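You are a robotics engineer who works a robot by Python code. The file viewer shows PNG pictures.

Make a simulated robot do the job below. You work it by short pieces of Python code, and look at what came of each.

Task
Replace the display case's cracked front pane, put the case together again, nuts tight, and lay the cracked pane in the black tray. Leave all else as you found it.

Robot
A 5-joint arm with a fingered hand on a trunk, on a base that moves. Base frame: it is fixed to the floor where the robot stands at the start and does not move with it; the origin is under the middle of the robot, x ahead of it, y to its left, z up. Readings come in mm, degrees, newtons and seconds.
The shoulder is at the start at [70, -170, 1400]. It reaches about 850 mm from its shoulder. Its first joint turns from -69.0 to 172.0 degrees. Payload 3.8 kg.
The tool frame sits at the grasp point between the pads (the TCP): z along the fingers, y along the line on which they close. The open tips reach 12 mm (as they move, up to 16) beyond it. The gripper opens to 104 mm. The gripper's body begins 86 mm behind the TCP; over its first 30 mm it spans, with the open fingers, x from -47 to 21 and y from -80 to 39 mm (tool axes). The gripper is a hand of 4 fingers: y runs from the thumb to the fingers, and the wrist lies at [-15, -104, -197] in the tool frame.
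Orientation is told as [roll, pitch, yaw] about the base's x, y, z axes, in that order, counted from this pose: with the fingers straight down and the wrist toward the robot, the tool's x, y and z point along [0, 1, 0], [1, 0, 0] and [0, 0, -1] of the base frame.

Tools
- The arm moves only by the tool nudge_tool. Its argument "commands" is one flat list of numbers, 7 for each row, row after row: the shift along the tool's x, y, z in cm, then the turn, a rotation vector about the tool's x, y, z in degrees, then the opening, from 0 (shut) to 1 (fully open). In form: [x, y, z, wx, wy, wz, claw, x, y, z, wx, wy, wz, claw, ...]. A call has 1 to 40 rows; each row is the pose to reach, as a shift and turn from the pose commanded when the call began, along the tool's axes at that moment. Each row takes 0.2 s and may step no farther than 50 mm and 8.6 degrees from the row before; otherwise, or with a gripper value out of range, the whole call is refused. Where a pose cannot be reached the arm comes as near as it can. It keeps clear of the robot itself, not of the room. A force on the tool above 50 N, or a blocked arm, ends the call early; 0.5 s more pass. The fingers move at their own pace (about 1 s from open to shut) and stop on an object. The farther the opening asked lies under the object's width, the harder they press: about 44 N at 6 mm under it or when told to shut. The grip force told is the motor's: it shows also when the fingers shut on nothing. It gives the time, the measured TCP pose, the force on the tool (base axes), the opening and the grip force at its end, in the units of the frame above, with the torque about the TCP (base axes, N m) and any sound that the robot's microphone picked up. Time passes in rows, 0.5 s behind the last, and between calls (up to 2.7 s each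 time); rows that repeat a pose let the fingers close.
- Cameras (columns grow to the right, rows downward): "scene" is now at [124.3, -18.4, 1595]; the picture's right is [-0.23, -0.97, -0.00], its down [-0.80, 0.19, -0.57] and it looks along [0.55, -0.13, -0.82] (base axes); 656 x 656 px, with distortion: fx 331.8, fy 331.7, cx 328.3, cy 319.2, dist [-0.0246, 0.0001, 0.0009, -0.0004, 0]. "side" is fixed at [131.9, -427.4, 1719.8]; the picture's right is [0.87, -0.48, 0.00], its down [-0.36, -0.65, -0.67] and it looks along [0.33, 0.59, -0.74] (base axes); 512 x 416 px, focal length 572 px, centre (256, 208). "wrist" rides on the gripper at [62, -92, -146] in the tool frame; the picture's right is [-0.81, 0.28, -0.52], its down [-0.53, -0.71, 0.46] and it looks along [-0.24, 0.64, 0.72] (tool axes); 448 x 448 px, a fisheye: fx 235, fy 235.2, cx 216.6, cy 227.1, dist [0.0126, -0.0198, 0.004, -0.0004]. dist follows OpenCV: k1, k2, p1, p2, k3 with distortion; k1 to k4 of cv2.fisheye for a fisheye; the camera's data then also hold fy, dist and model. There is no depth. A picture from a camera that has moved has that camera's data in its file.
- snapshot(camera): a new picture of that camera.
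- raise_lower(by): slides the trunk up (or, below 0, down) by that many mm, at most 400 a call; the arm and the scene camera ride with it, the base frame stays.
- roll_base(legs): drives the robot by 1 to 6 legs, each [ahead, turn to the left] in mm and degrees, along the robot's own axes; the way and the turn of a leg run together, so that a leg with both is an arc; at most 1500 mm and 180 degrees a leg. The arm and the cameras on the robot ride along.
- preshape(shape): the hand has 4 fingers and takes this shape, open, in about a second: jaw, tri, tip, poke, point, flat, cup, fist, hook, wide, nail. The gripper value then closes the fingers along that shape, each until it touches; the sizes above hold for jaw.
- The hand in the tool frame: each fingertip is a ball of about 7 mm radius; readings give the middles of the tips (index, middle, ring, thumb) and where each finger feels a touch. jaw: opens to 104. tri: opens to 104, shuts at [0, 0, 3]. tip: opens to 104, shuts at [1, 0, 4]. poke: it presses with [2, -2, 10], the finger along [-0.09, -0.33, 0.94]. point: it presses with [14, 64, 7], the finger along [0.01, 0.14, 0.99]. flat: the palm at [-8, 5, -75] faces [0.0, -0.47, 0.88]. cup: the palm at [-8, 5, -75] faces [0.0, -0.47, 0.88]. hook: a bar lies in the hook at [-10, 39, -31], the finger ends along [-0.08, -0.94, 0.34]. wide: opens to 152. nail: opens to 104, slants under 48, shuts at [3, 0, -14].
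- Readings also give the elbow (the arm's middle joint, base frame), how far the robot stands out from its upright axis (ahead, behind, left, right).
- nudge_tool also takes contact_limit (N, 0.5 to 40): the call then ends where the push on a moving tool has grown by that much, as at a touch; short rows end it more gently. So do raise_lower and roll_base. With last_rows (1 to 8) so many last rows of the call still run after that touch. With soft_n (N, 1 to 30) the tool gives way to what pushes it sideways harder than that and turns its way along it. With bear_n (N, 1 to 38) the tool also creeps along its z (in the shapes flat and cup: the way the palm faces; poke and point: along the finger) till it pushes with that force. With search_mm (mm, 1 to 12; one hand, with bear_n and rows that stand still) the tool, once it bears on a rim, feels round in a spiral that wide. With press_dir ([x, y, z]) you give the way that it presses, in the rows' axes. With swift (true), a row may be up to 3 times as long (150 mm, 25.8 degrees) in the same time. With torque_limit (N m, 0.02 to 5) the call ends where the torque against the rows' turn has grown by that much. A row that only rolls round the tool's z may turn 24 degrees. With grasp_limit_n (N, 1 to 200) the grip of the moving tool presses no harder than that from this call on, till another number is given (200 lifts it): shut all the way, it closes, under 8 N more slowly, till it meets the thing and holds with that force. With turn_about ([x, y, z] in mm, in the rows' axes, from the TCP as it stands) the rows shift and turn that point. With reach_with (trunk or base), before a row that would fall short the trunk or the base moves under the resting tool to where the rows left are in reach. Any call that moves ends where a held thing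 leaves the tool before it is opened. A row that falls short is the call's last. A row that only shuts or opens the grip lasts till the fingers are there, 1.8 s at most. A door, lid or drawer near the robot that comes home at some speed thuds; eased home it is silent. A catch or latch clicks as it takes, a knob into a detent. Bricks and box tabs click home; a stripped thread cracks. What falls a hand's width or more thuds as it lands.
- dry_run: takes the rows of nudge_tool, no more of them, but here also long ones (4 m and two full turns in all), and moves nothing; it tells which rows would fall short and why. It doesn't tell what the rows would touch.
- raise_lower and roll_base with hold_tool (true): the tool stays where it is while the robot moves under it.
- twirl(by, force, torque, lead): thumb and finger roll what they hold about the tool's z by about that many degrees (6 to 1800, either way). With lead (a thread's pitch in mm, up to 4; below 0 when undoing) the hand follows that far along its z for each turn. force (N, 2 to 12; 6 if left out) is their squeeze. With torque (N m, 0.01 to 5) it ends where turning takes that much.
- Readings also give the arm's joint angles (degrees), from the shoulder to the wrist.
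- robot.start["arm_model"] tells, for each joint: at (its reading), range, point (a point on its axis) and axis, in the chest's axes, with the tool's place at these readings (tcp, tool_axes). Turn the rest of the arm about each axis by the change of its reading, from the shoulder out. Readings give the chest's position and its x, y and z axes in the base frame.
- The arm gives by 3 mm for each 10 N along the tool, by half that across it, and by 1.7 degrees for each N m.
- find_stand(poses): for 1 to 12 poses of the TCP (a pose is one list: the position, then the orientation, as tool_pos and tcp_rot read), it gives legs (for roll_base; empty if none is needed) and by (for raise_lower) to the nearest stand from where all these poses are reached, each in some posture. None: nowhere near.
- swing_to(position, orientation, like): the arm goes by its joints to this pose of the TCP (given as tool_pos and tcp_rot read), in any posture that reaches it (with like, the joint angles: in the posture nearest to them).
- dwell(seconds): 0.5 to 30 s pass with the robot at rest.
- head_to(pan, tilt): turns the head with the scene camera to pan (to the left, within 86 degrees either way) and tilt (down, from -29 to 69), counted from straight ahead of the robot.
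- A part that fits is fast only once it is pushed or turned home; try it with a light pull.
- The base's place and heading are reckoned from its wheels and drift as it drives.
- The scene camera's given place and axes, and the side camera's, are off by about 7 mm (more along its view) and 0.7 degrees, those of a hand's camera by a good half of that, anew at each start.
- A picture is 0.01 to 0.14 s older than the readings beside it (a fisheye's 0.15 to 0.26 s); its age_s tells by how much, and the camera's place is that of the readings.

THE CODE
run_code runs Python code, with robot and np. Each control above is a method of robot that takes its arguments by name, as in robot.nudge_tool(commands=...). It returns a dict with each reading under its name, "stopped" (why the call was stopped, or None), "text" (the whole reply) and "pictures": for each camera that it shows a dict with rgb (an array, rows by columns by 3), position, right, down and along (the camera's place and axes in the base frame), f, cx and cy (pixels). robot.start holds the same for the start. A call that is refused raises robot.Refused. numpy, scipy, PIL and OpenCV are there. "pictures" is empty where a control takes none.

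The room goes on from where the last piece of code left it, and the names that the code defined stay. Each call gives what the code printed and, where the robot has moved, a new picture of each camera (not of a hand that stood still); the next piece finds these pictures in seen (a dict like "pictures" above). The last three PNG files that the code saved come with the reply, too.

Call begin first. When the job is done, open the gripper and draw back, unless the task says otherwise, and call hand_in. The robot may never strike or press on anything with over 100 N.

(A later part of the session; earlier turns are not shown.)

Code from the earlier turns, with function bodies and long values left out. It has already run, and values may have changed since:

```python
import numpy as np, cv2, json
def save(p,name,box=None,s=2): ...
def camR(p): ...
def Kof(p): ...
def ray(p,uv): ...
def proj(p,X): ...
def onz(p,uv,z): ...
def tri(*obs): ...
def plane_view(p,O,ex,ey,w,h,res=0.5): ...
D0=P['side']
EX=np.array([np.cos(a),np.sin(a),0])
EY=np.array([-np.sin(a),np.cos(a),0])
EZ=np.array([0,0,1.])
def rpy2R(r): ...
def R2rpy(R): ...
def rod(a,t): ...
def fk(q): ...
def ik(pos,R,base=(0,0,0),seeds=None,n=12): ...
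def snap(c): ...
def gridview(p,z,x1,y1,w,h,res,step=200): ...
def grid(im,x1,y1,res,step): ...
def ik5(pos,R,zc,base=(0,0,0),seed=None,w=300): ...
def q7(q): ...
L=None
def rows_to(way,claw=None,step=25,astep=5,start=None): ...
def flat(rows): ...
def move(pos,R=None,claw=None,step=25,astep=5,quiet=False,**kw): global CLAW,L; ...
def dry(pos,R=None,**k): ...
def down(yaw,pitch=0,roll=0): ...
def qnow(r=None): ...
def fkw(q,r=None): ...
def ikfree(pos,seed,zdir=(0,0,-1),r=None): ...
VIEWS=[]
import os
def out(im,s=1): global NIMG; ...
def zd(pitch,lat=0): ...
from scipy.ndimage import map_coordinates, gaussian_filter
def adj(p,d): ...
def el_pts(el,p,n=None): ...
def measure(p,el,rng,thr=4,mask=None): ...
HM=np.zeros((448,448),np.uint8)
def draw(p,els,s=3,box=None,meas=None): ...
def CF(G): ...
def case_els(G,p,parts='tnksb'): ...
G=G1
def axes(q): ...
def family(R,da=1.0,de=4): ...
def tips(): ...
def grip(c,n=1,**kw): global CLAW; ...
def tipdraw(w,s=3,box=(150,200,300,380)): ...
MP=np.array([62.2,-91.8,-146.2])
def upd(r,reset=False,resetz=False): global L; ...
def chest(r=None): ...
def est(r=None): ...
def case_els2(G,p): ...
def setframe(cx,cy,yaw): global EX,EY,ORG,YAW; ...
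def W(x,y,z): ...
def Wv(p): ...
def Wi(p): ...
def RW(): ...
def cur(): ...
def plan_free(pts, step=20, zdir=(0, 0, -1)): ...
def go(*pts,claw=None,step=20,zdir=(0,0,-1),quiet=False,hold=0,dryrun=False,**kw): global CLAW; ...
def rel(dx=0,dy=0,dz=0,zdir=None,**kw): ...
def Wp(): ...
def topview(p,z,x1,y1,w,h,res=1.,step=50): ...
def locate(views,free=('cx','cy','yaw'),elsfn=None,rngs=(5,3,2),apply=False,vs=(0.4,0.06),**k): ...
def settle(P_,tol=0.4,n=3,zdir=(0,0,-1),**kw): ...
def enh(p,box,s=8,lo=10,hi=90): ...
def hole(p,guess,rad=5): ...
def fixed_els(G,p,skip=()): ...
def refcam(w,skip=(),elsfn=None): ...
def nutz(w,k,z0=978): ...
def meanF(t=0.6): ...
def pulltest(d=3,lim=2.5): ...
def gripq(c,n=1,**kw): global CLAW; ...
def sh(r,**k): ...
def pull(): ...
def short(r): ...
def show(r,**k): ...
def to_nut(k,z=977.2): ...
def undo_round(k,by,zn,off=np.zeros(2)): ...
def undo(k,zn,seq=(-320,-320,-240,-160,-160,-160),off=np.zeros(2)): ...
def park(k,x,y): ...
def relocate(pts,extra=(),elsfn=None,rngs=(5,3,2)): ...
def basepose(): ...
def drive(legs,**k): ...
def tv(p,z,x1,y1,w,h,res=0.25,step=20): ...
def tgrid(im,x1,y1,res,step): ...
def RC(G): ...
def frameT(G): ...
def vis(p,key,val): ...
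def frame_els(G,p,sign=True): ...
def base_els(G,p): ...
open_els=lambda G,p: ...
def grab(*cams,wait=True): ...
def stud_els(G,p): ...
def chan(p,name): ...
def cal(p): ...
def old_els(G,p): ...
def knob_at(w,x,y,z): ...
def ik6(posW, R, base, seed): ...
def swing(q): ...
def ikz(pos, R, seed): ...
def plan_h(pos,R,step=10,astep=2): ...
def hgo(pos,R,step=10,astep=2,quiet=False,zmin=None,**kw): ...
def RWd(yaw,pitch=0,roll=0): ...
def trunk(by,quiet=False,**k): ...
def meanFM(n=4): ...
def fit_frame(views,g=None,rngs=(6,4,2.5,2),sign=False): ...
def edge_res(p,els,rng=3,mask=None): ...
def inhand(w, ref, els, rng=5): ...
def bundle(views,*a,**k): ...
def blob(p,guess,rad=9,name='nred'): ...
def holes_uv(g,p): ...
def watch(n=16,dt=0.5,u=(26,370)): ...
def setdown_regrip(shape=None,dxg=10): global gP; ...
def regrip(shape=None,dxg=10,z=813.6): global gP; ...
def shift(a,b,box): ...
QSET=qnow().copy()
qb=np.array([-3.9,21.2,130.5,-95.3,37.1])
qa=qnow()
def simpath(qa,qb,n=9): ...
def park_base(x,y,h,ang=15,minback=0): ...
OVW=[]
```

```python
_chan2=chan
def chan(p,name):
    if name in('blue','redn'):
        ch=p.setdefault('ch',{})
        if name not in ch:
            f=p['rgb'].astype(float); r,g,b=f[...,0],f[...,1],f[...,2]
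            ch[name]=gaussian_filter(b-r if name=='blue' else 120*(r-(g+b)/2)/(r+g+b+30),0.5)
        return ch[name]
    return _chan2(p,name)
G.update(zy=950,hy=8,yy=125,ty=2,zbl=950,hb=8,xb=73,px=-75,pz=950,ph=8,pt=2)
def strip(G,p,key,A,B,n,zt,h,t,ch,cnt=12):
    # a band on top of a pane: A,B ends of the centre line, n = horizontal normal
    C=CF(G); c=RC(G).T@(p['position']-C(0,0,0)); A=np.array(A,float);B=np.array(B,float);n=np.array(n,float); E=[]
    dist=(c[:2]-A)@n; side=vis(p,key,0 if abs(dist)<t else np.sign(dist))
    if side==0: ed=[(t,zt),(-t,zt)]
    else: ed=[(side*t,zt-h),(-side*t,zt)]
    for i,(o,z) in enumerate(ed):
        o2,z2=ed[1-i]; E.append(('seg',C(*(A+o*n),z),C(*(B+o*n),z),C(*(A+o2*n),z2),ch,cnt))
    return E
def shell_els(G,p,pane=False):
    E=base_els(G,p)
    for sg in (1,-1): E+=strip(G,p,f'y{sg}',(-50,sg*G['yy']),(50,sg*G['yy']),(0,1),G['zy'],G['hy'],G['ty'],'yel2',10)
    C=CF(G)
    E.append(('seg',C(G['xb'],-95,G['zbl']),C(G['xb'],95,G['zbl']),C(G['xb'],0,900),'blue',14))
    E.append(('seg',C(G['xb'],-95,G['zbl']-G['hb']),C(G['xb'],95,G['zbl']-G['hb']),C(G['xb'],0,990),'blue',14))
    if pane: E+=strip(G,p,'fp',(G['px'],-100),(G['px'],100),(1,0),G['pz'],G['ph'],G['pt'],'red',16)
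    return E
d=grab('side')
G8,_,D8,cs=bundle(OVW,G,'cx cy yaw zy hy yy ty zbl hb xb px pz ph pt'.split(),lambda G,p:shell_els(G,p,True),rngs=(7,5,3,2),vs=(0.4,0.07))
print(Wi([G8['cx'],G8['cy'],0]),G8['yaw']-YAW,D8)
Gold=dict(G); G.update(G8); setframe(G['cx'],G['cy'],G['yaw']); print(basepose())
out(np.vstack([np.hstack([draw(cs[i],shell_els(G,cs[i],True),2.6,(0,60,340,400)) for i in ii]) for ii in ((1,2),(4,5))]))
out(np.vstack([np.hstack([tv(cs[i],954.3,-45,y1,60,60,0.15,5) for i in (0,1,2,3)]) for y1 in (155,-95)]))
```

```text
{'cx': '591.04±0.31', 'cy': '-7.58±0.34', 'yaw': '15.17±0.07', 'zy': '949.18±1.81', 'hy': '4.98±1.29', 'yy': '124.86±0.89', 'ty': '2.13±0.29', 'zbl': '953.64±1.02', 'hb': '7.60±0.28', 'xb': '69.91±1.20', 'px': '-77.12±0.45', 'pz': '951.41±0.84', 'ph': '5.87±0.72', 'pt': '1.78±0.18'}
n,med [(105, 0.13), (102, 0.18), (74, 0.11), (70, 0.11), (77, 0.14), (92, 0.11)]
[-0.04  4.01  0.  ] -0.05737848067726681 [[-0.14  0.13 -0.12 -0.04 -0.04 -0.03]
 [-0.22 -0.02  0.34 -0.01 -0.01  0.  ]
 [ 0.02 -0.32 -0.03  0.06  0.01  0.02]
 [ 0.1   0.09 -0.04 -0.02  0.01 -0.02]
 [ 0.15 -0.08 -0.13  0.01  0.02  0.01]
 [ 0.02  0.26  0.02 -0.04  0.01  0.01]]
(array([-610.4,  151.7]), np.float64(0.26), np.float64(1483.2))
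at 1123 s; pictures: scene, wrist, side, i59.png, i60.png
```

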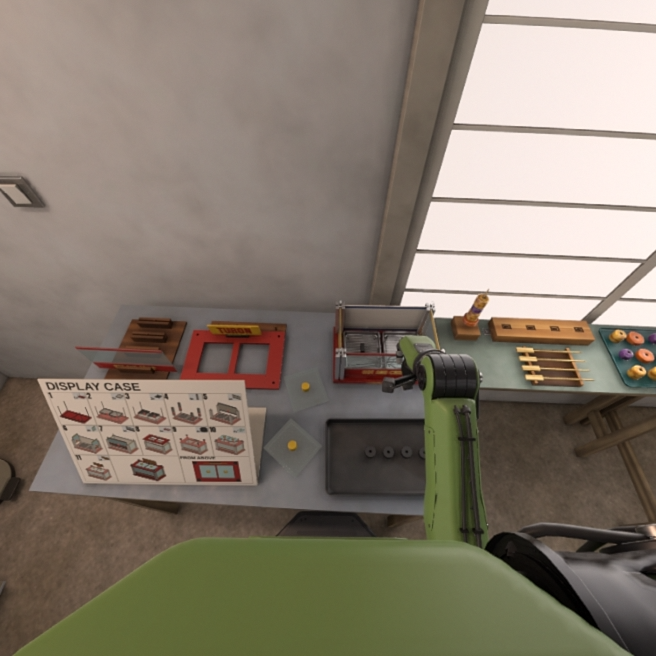

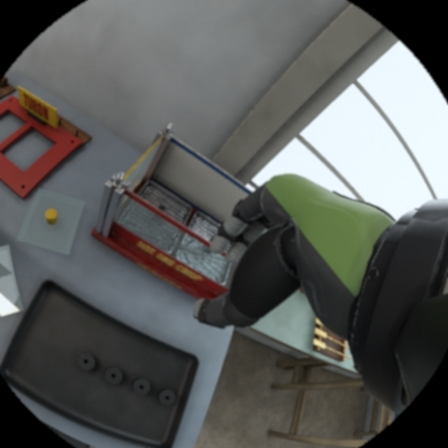

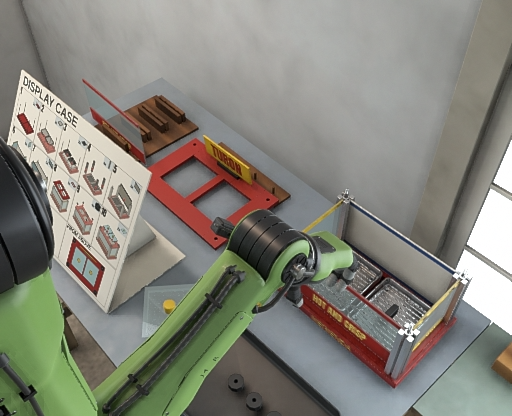

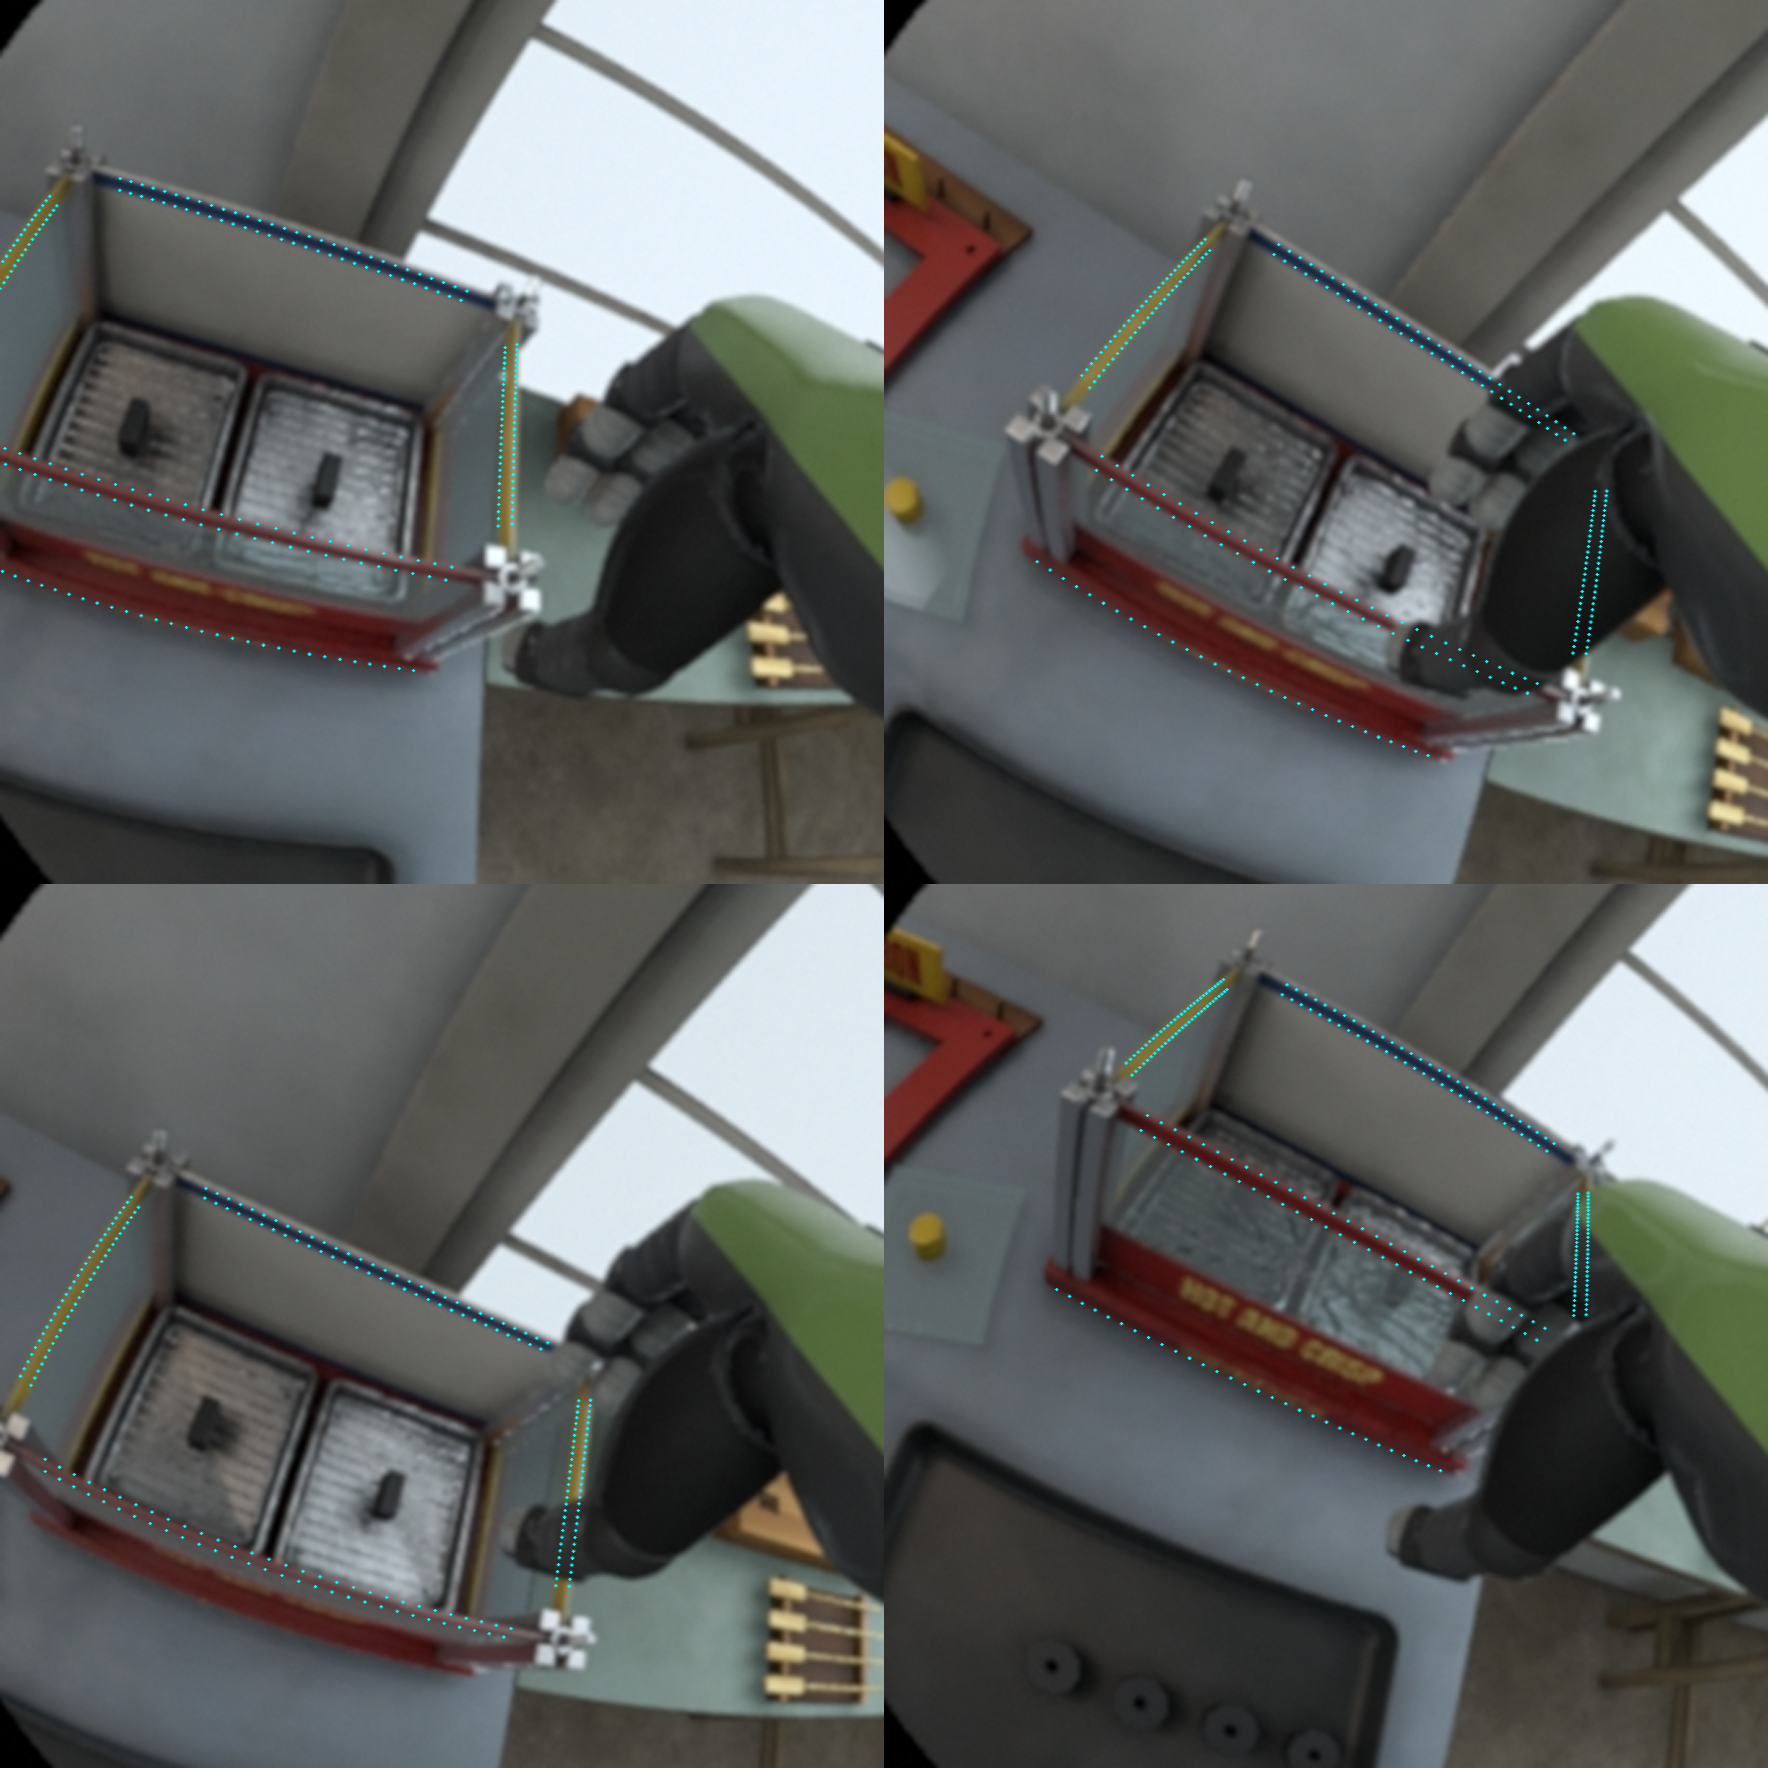

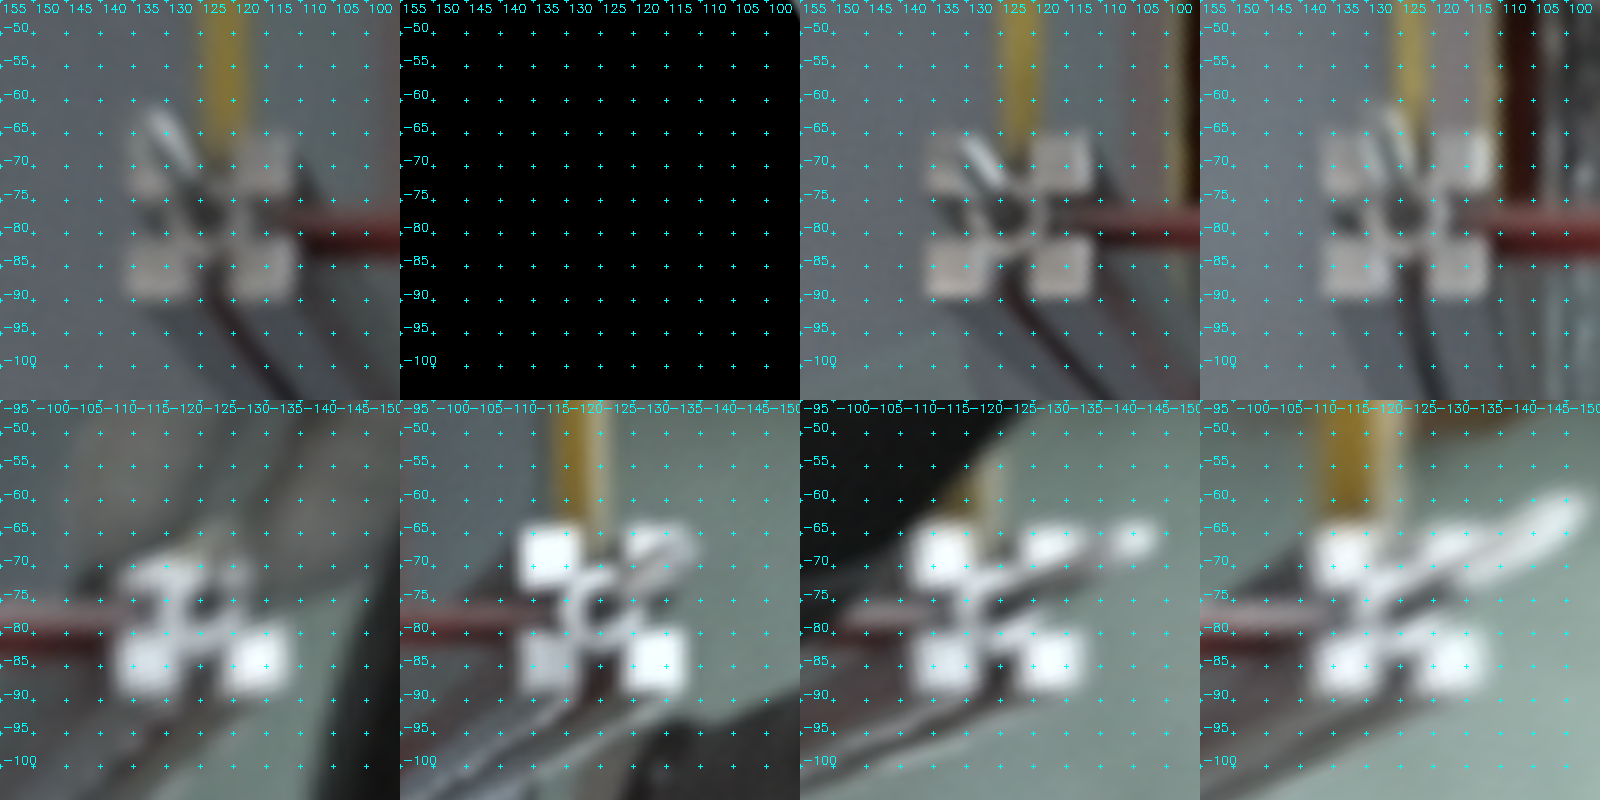

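```python
G.update(zp=950,pw=12,gw=3,lpx=0,lpy=0,rpx=0,rpy=0)
def post_els(G,p,which=((-1,1),(-1,-1)),blocks=None):
    C=CF(G); E=[]; z=G['zp']; a,g=G['pw'],G['gw']
    for sx,sy in which:
        cx,cy=sx*75,sy*125
        if sx<0: cx+=G['lpx' if sy>0 else 'rpx']; cy+=G['lpy' if sy>0 else 'rpy']
        for bx in (-1,1):
            for by in (-1,1):
                if bx==1 and by==sy: continue
                P=lambda u,v: C(cx+bx*u,cy+by*v,z); m=(a+g)/2; I=P(m,m)
                E.append(('seg',P(a,m-1.5),P(a,m+1.5),I,'lum',2)); E.append(('seg',P(m-1.5,a),P(m+1.5,a),I,'lum',2))
                E.append(('seg',P(g,m),P(g,m+2.5),I,'lum',2)); E.append(('seg',P(m,g),P(m+2.5,g),I,'lum',2))
    return E
HM2=np.zeros((448,448),np.uint8); HM2[:]=HM
G.update(zy=948,pz=949.5,px=-75.7)
g0=dict(G); g0['cx'],g0['cy']=W(0,0.9,0)[:2]
G9,_,D9,cs=bundle(OVW,g0,'cx cy yaw zp pw gw zy hy yy zbl xb px pz ph pt a2'.split(),lambda G,p:shell_els(G,p,True)+post_els(G,p),rngs=(2.5,2,1.5),vs=(0.4,0.07))
print(Wi([G9['cx'],G9['cy'],0]),G9['yaw']-YAW)
G.update(G9); setframe(G['cx'],G['cy'],G['yaw']); print(basepose())
out(np.vstack([np.hstack([tv(cs[i],G['zp'],-45,y1,60,60,0.15,5) for i in (0,1,2,3)]) for y1 in (155,-95)]))
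out(np.vstack([tgrid(plane_view(c,W(-77,150,990),-EY,-EZ,300,200,0.25),990,150,0.25,20) for c in (cs[5],)]))
```

```text
{'cx': '590.02±0.27', 'cy': '-8.27±0.26', 'yaw': '15.33±0.05', 'zp': '953.03±0.31', 'pw': '12.37±0.12', 'gw': '3.42±0.14', 'zy': '947.67±0.94', 'hy': '5.17±0.47', 'yy': '125.79±0.43', 'zbl': '953.19±0.90', 'xb': '71.65±1.00', 'px': '-75.77±0.36', 'pz': '951.18±0.75', 'ph': '5.91±0.74', 'pt': '1.79±0.18', 'a2': '89.82±0.27'}
n,med [(133, 0.14), (126, 0.17), (110, 0.15), (118, 0.17), (91, 0.17), (112, 0.1)]
[-1.16 -0.4   0.  ] 0.1640079731776236
(array([-608.8,  153.8]), np.float64(0.1), np.float64(1483.2))
at 1123 s; pictures: i61.png, i62.png
```

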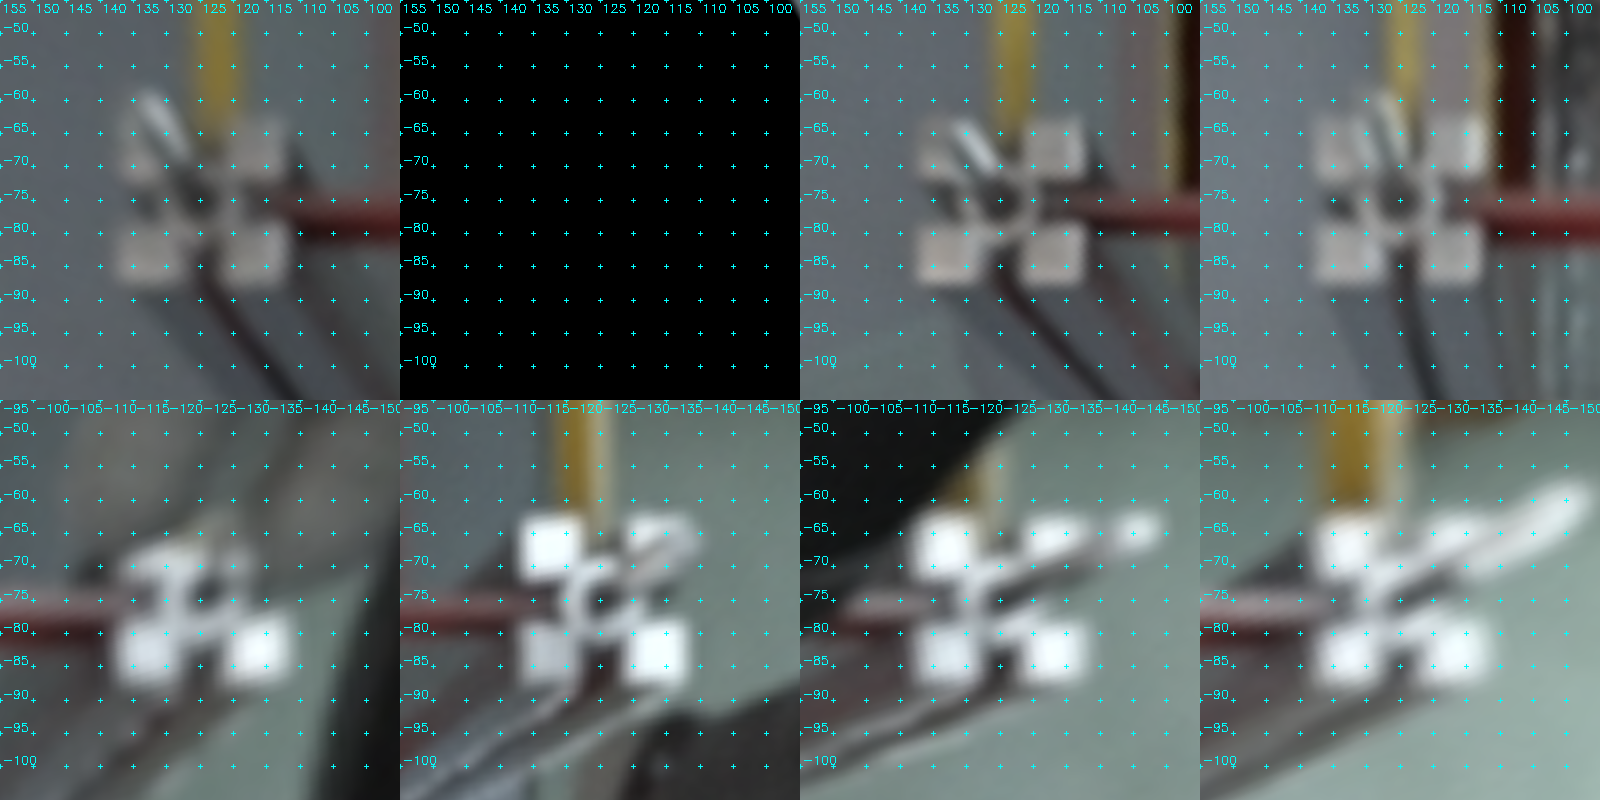

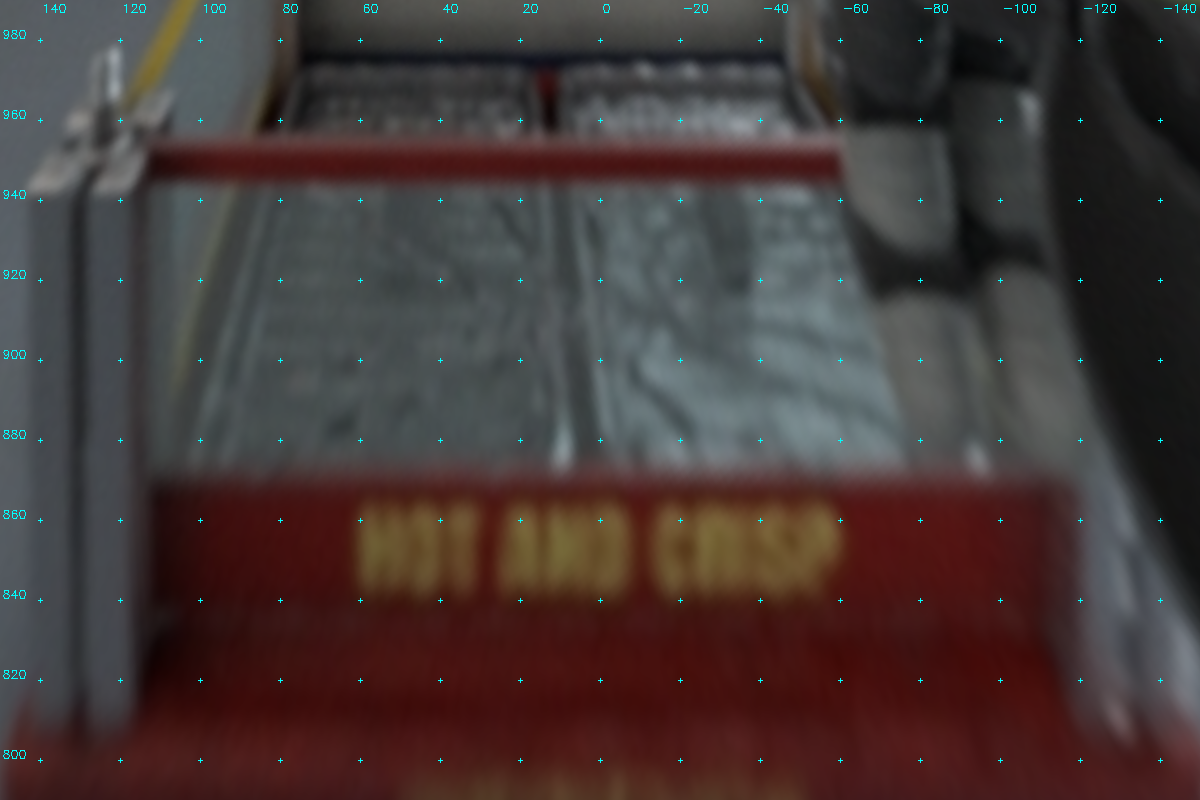

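```python
d=[v for v in VIEWS if v['cam']=='side' and abs(v['L']['time_s']-1095.3)<0.5][0]
out(tv(cal(d),953,110,160,320,220))
# triangulate block centres of the front posts from unrefined cameras
def blockc(p,X,r=3.2):
    im=gaussian_filter(chan(p,'lum'),0.3); best=None
    for dx in np.arange(-6,6.1,0.25):
        for dy in np.arange(-7,7.1,0.25):
            pts=[];wts=[]
            for bx,by in ((-1,-1),(-1,1),(1,-1 if X[1]>0 else 1)):
                for u in (-2.5,0,2.5):
                    for v in (-2.5,0,2.5): pts.append((bx*7.6+u,by*7.6+v)); wts.append(1)
            neg=[(0,-9),(0,-11),(-9,0),(-11,0),(-14.5,7.6),(-14.5,-7.6),(-7.6,14.5),(-7.6,-14.5),(7.6,-14.5*np.sign(X[1])),(14.5,-7.6*np.sign(X[1])),(0,0)]
            P_=np.array(pts+neg)+[X[0]+dx,X[1]+dy]; uv=proj(p,ORG+P_[:,:1]*EX+P_[:,1:]*EY+X[2]*EZ)
            val=map_coordinates(im,[uv[:,1],uv[:,0]],order=1); sc=val[:27].mean()-val[27:].mean()
            if best is None or sc>best[0]: best=(sc,X[0]+dx,X[1]+dy)
    return best
for X,idx in (((-75,125,953),(0,2,3,5)),((-75,-122,953),(1,2,3,4))):
    ob=[]
    for i in idx:
        p=cal(OVW[i]); b=blockc(p,X); print(i,np.round(b,1),Wi(p['position']).round()); ob.append((p,proj(p,W(b[1],b[2],953))))
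    T_,e=tri(*ob); print(Wi(T_),e)
```

```text
0 [ 52.3 -74.8 124.2] [-227.   18. 1203.]
2 [ 73.7 -76.2 124.2] [-166.   52. 1162.]
3 [ 74.5 -75.  124.5] [-201.   88. 1162.]
5 [ 41.7 -74.5 125. ] [-254.   31. 1135.]
[-76.5  123.75 955.07] [[-0.4, 0.2], [0.2, -0.6], [0.2, 0.4], [0.2, 0.0]]
1 [ 122.9  -75.  -125.5] [-156.  -21. 1164.]
2 [ 115.1  -75.2 -125.2] [-166.   52. 1162.]
3 [  93.7  -74.8 -125. ] [-201.   88. 1162.]
4 [ 106.6  -75.5 -124.2] [-110.   15. 1193.]
[ -75.4  -124.52  953.65] [[-0.6, 0.0], [-0.1, -0.1], [0.1, 0.2], [0.5, -0.1]]
at 1123 s; pictures: i63.png
```

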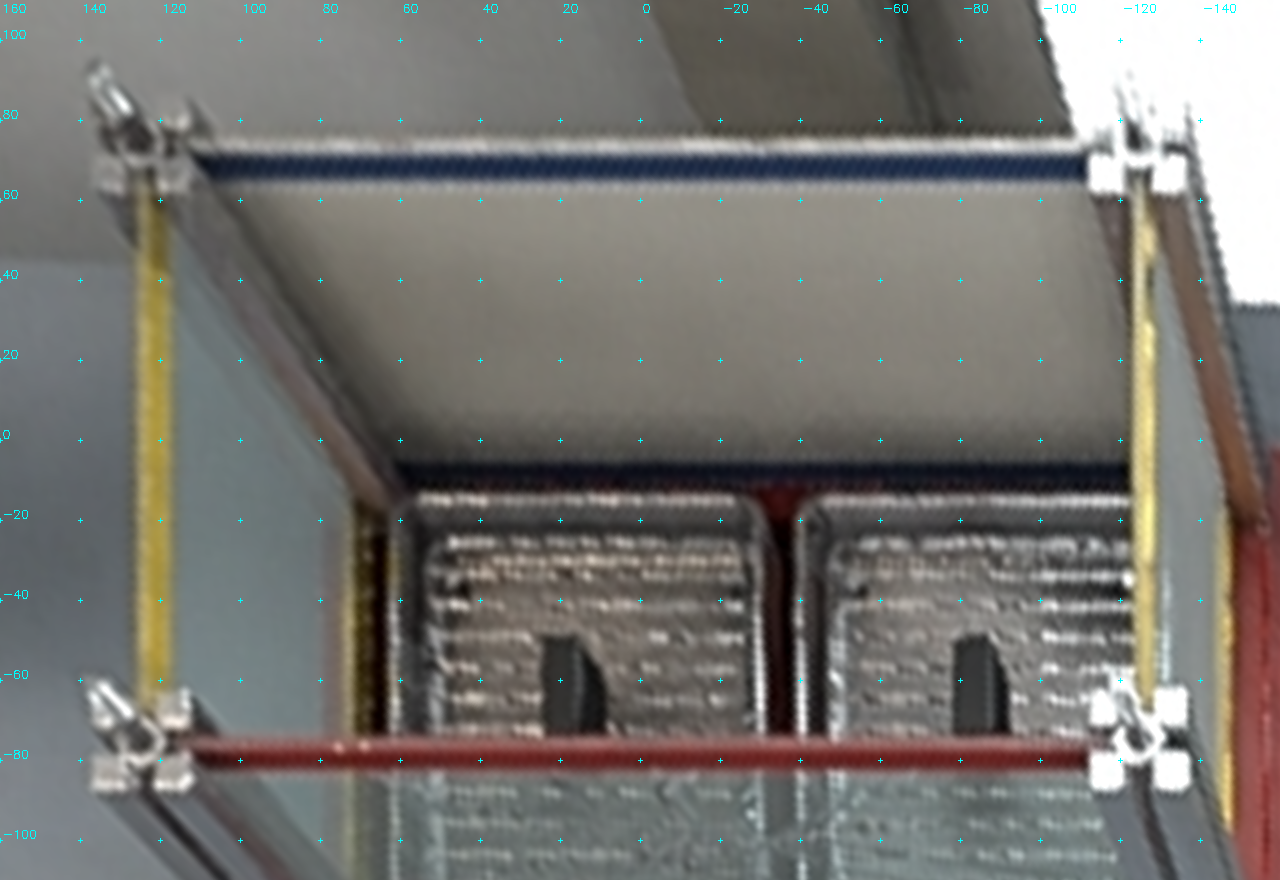

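```python
import inspect
print(G)
print(Wp(), basepose(), qnow())
```

```text
{'cx': np.float64(590.019239537021), 'cy': np.float64(-8.270263967799403), 'yaw': np.float64(15.331143910274879), 'a': np.float64(90.34886395329329), 'b': np.float64(140.2735459277556), 'zt': np.float64(964.3), 'tt': np.float64(14.681962064347227), 'a2': np.float64(89.81832883966635), 'b2': 141, 'zb': 811, 'nx': 75, 'ny': 125, 'rn': np.float64(12.420996168044054), 'hn': np.float64(15.575360868306237), 'kx': np.float64(0.03361133823486208), 'ky': np.float64(54.48712923525489), 'kyc': np.float64(0.028880168447326816), 'rk': np.float64(10.396774305617944), 'hk': np.float64(16.525576946222184), 'sx': np.float64(74.0005679190265), 'sw': np.float64(74.10489879148551), 'syc': np.float64(0.4700836029762981), 'zs1': np.float64(1028.3498800347165), 'zs0': np.float64(971.8256760689604), 'z0': np.float64(806.0249120852417), 'fx': 0, 'fy': 0, 'fz': 0, 'frx': 0, 'fry': 0, 'frz': 0, 'ox': np.float64(50.54581882364433), 'oy0': np.float64(8.877710487114914), 'oy1': np.float64(100.46157633941874), 'ft': np.float64(9.868983637250915), 'fa': np.float64(91.41573054710075), 'fb': np.float64(141.13808147803695), 'rs': np.float64(3.873926236232928), 'hs': np.float64(7.738713485750555), 'zk': np.float64(966.7531075103001), 'zy': np.float64(947.6734608390948), 'hy': np.float64(5.166564357657862), 'yy': np.float64(125.7857344914985), 'ty': np.float64(2.1335772697203574), 'zbl': np.float64(953.1911607216998), 'hb': np.float64(7.597320979869571), 'xb': np.float64(71.64676226404696), 'px': np.float64(-75.76937170511916), 'pz': np.float64(951.1788358344608), 'ph': np.float64(5.905034549593969), 'pt': np.float64(1.794525375113913), 'zp': np.float64(953.0348321043479), 'pw': np.float64(12.373713255727319), 'gw': np.float64(3.415755893363588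), 'lpx': 0, 'lpy': 0, 'rpx': 0, 'rpy': 0}
[-169.68   -3.45 1039.47] (array([-608.8,  153.8]), np.float64(0.1), np.float64(1483.2)) [ -5.9   0.6 121.1 -78.2   0.9]
at 1123 s; pictures: none, as the robot has not moved
```

```python
w,s,sc=grab('wrist','side','scene')
out(w['rgb'],2); out(s['rgb'],2); out(sc['rgb'],1.5)
```

```text
at 1124 s; pictures: scene, wrist, side, i64.png, i65.png, i66.png
```

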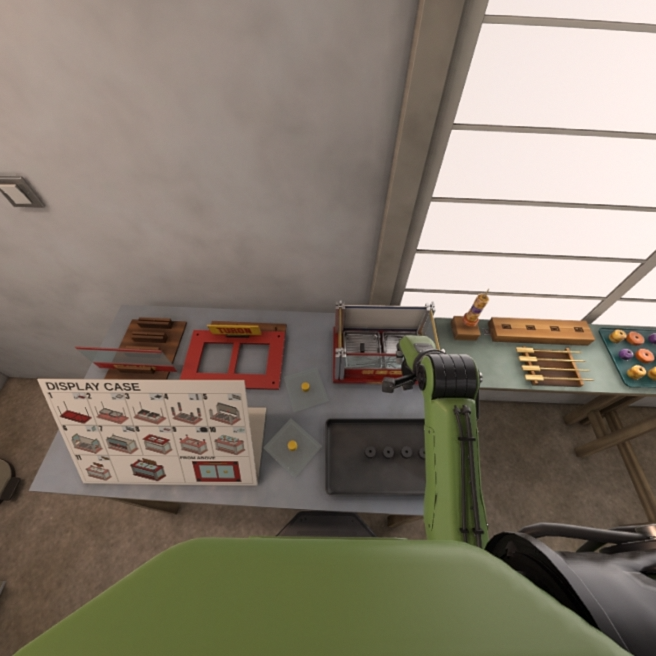

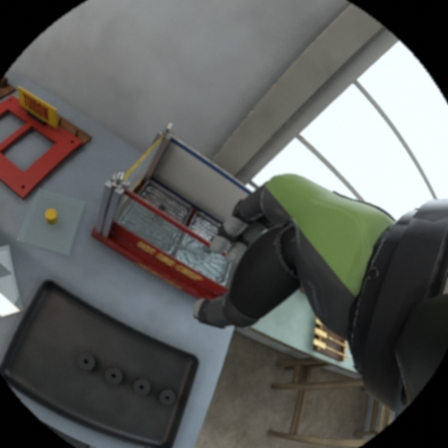

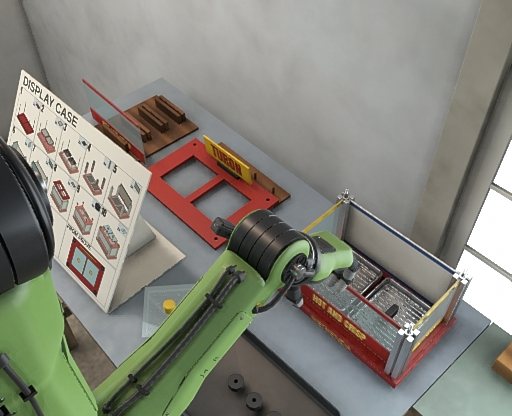

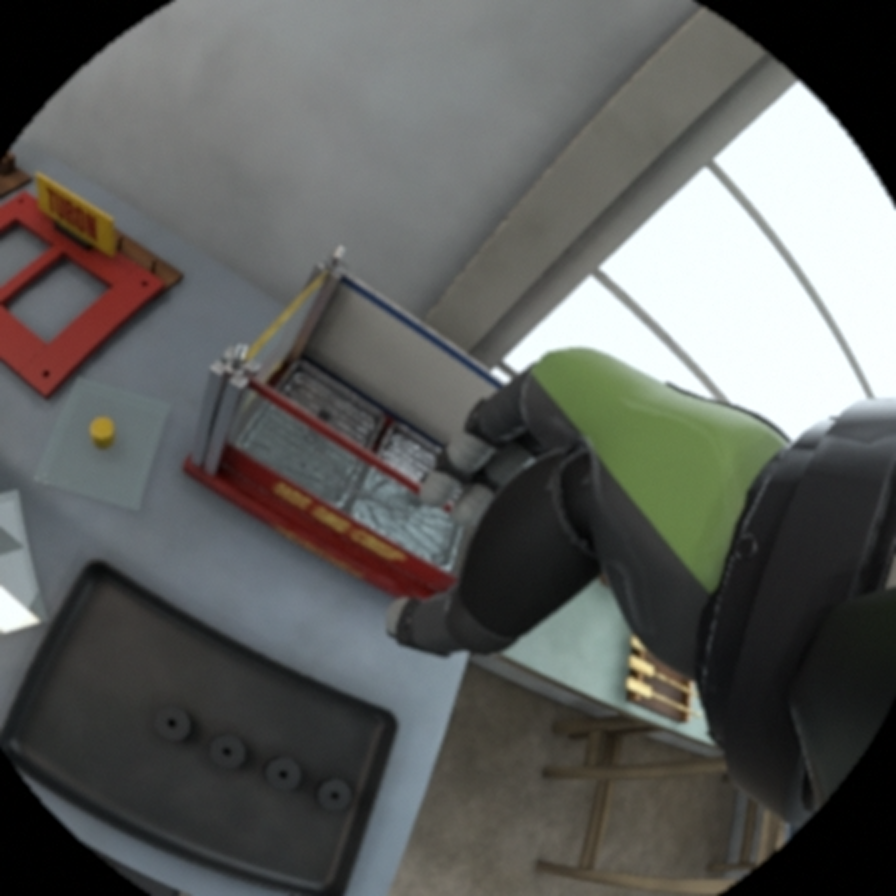

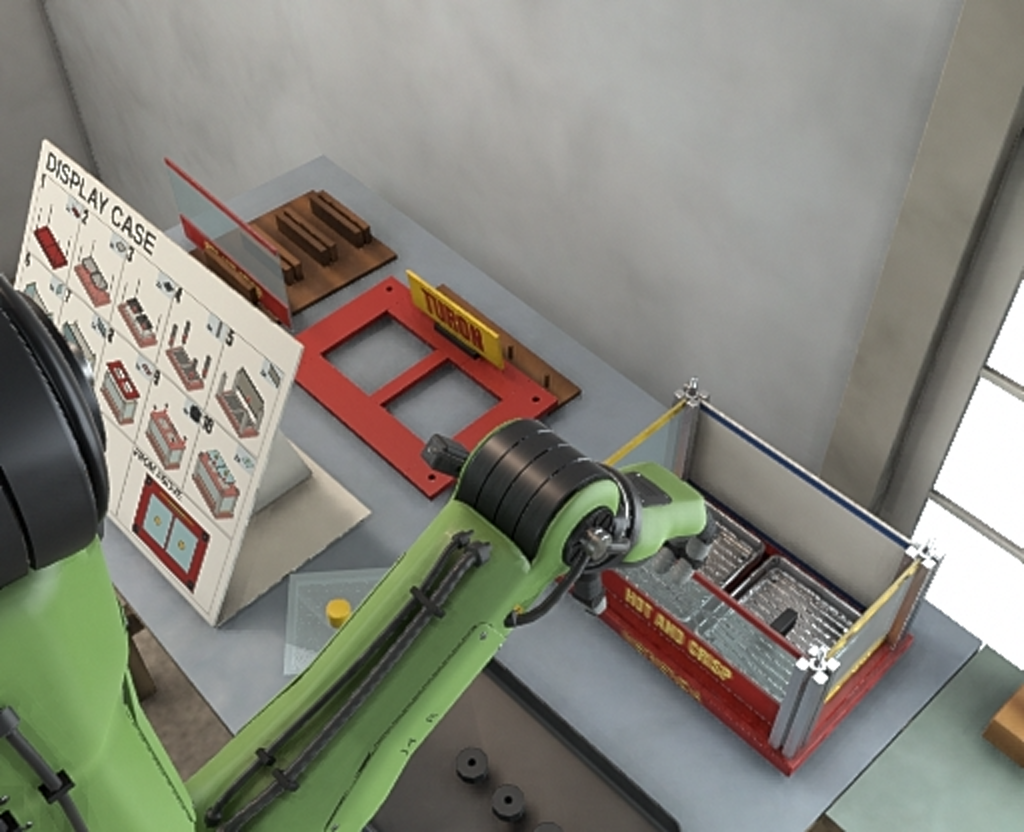

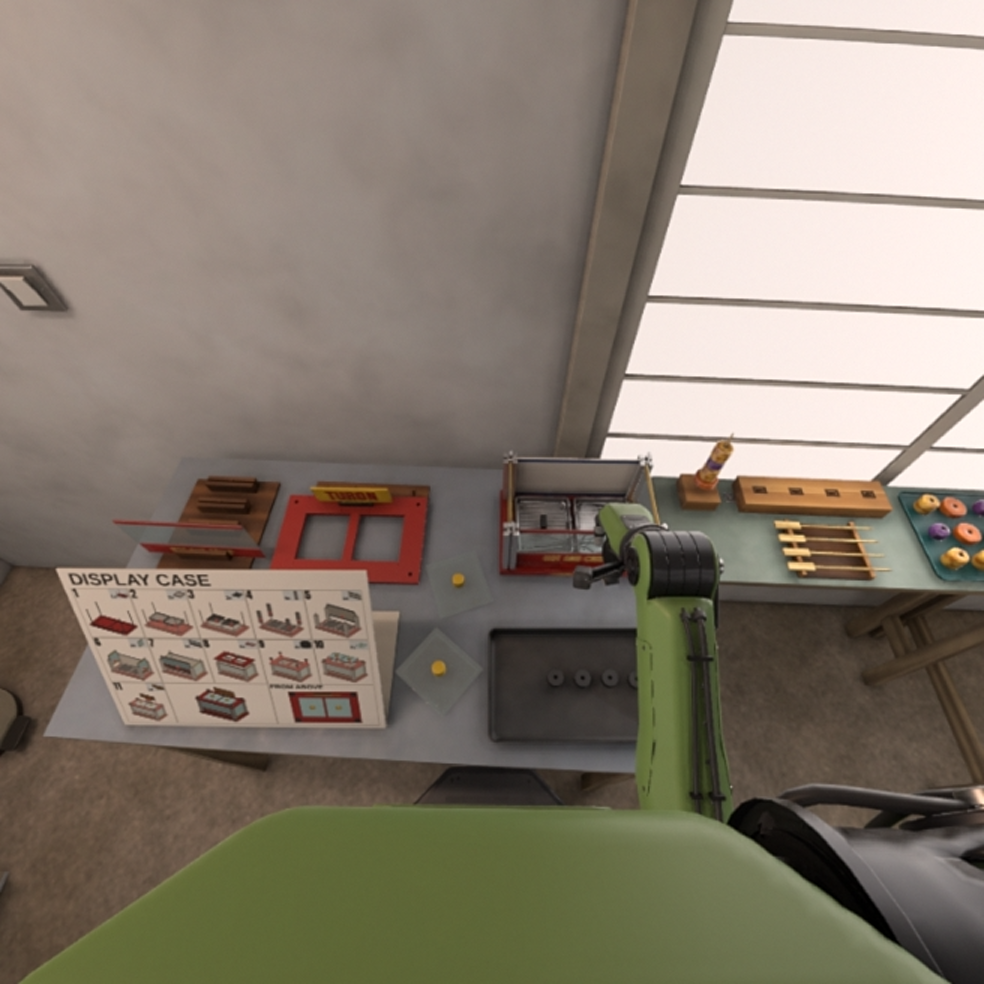

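```python
show(robot.preshape(shape='tri')); grip(0.35)
vs=[]
for P_ in [(-120,0,1010),(-75.5,0,1000)]:
    go(W(*P_),quiet=True); vs.append(grab('wrist'))
settle(W(-75.5,0,1000))
fn=lambda G,p: shell_els(G,p,True)+post_els(G,p)
G_,cs=locate(vs,elsfn=fn)
print(L['text'])
out(draw(cs[-1] if isinstance(cs,list) else cal(vs[-1]),fn(G_,cal(vs[-1])),3,(0,100,330,448)))
```

```text
t 1124.4 W [-169.8   -3.5 1039.4] rot [ 0.  -0.1 -0.5] F [-0.   0.2  0.1] M [0.02 0.03 0.02] w 102.4 g 0.0 q [-5.9, 0.6, 121.1, -78.2, 0.9] zc 1483.5   
t 1126.3 W [-169.7   -3.5 1039.4] rot [ 0.  -0.1 -0.5] F [-0.  -0.5 -0.2] M [ 0.02 -0.01  0.  ] w 37.7 g 0.0 q [-5.9, 0.6, 121.1, -78.2, 0.9] zc 1483.5   {'mean force': [0.0, 0.0, -0.34]}
at [-76.1   0.9 999.4] [ 0.2 -0.1 -0.1]
{'cx': '589.85±0.37', 'cy': '-8.29±0.40', 'yaw': '15.34±0.09'}
n,med [(98, 0.15), (117, 0.15)]
shift in case frame [-0.17  0.03] dyaw 0.01
time_s: 1131.1
tool_pos: [515.3, -26.9, 999.1]
tcp_rot: [0.2, -0.1, 15.2]
contact_force: [-0.8, 0.0, 0.9]
moment: [0.0, -0.02, 0.02]
width: 38.5
grasp_force: 0.2
shape: tri
fingertips: [[8.2, 25.2, 4.3], [-9.0, 24.2, 4.4], [-26.0, -7.8, -54.4], [-0.7, -25.9, 1.5]]
joint angles: [8.0, 0.0, 0.0, 97.1, 0.0, -68.0, 0.3]
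elbow: [146.2, -144.6, 1150.0]
joints allow a turn about the tool's z of: [0.0, 0.0]
trunk travel left (down, up): [-936.0, 4.0]
robot x, y, heading: [-39.0, -21.0, 15.6]
stands out: [595.0, 272.0, 309.0, 309.0]
chest position: [-39.1, -21.9, 1483.5]
chest axes: [[0.964, 0.2661, 0.0001], [-0.2661, 0.964, 0.0002], [-0.0001, -0.0002, 1.0]]
head pan, tilt: [0.1, 55.0]
at 1131 s; pictures: scene, wrist, side, i67.png
```

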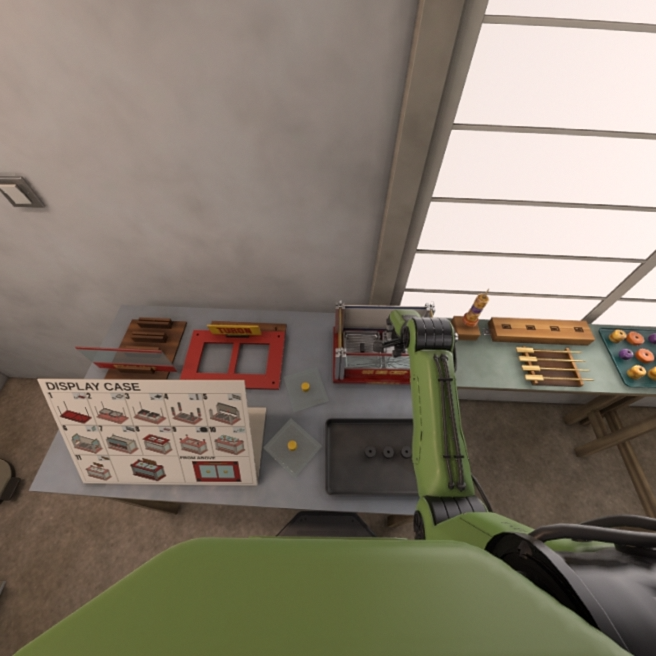

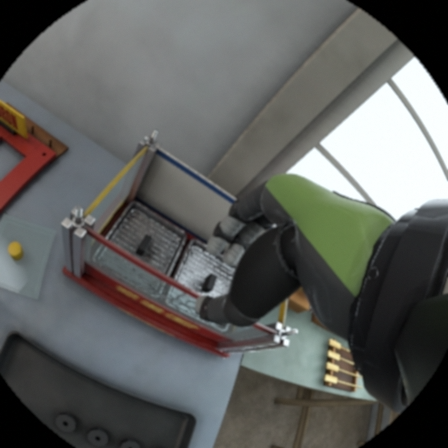

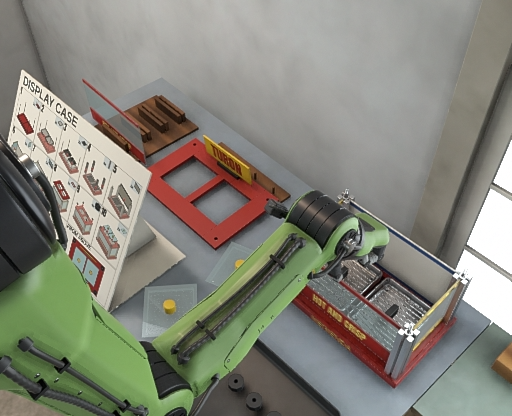

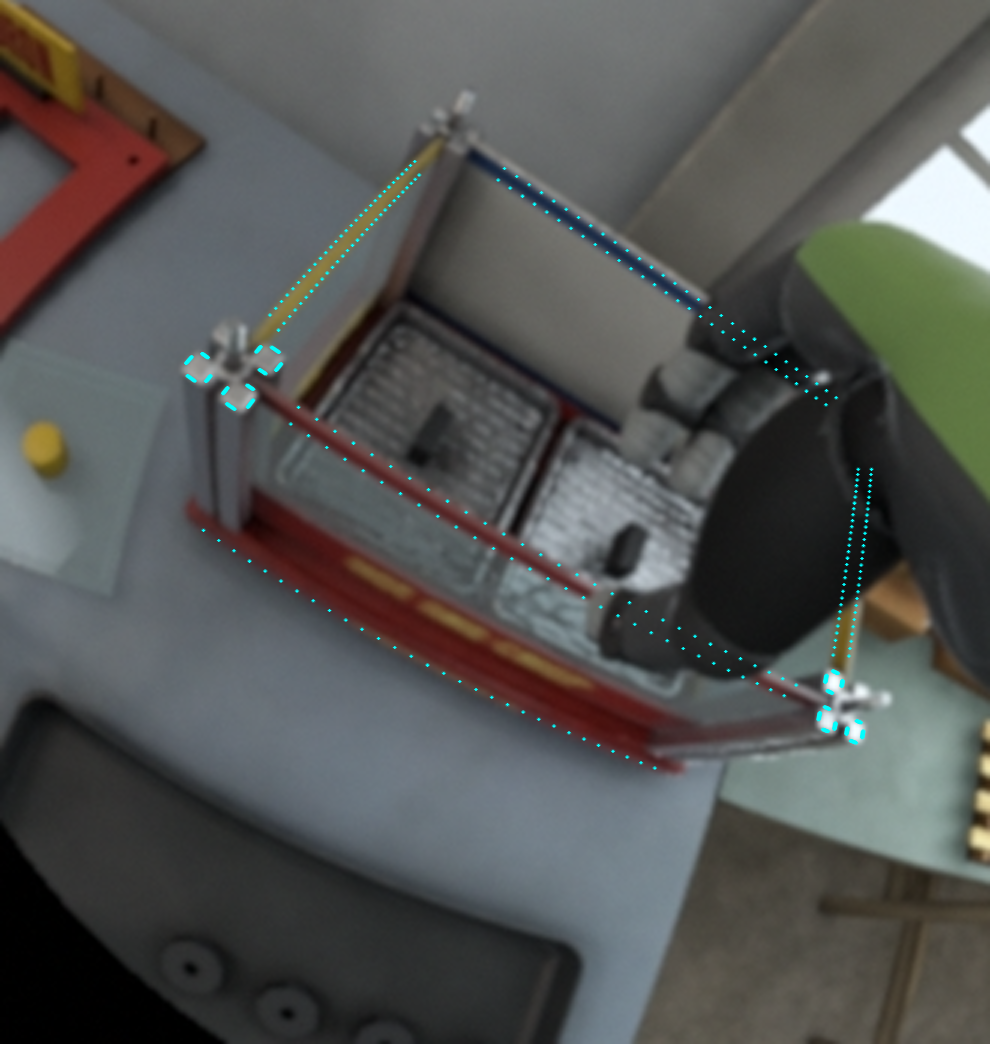

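```python
go(W(-75.5,0,965),quiet=True); settle(W(-75.5,0,965))
go(W(-75.5,0,939),contact_limit=4,step=8); settle(W(-75.5,0,939))
print(meanFM(2))
w,s=grab('wrist','side'); PRE=(w,s)
out(w['rgb'][130:430,30:330],3); out(s['rgb'][170:400,270:500],4)
```

```text
at [-75.7  -0.6 964.2] [ 0.1  0.  -0.1]
t 1134.8 W [-75.8  -0.1 939.3] rot [-0.1 -0.1  0.3] F [ 1.4  1.  -0.2] M [-0.02  0.01 -0.01] w 38.5 g 0.0 q [7.5, 0.0, 85.6, -56.1, -0.2] zc 1483.5   
at [-75.7  -0.4 938.7] [ 0.  -0.1 -0.1]
(array([ 0.19, -0.12, -0.47]), array([ 0.01,  0.  , -0.01]))
at 1138 s; pictures: scene, wrist, side, i68.png, i69.png
```

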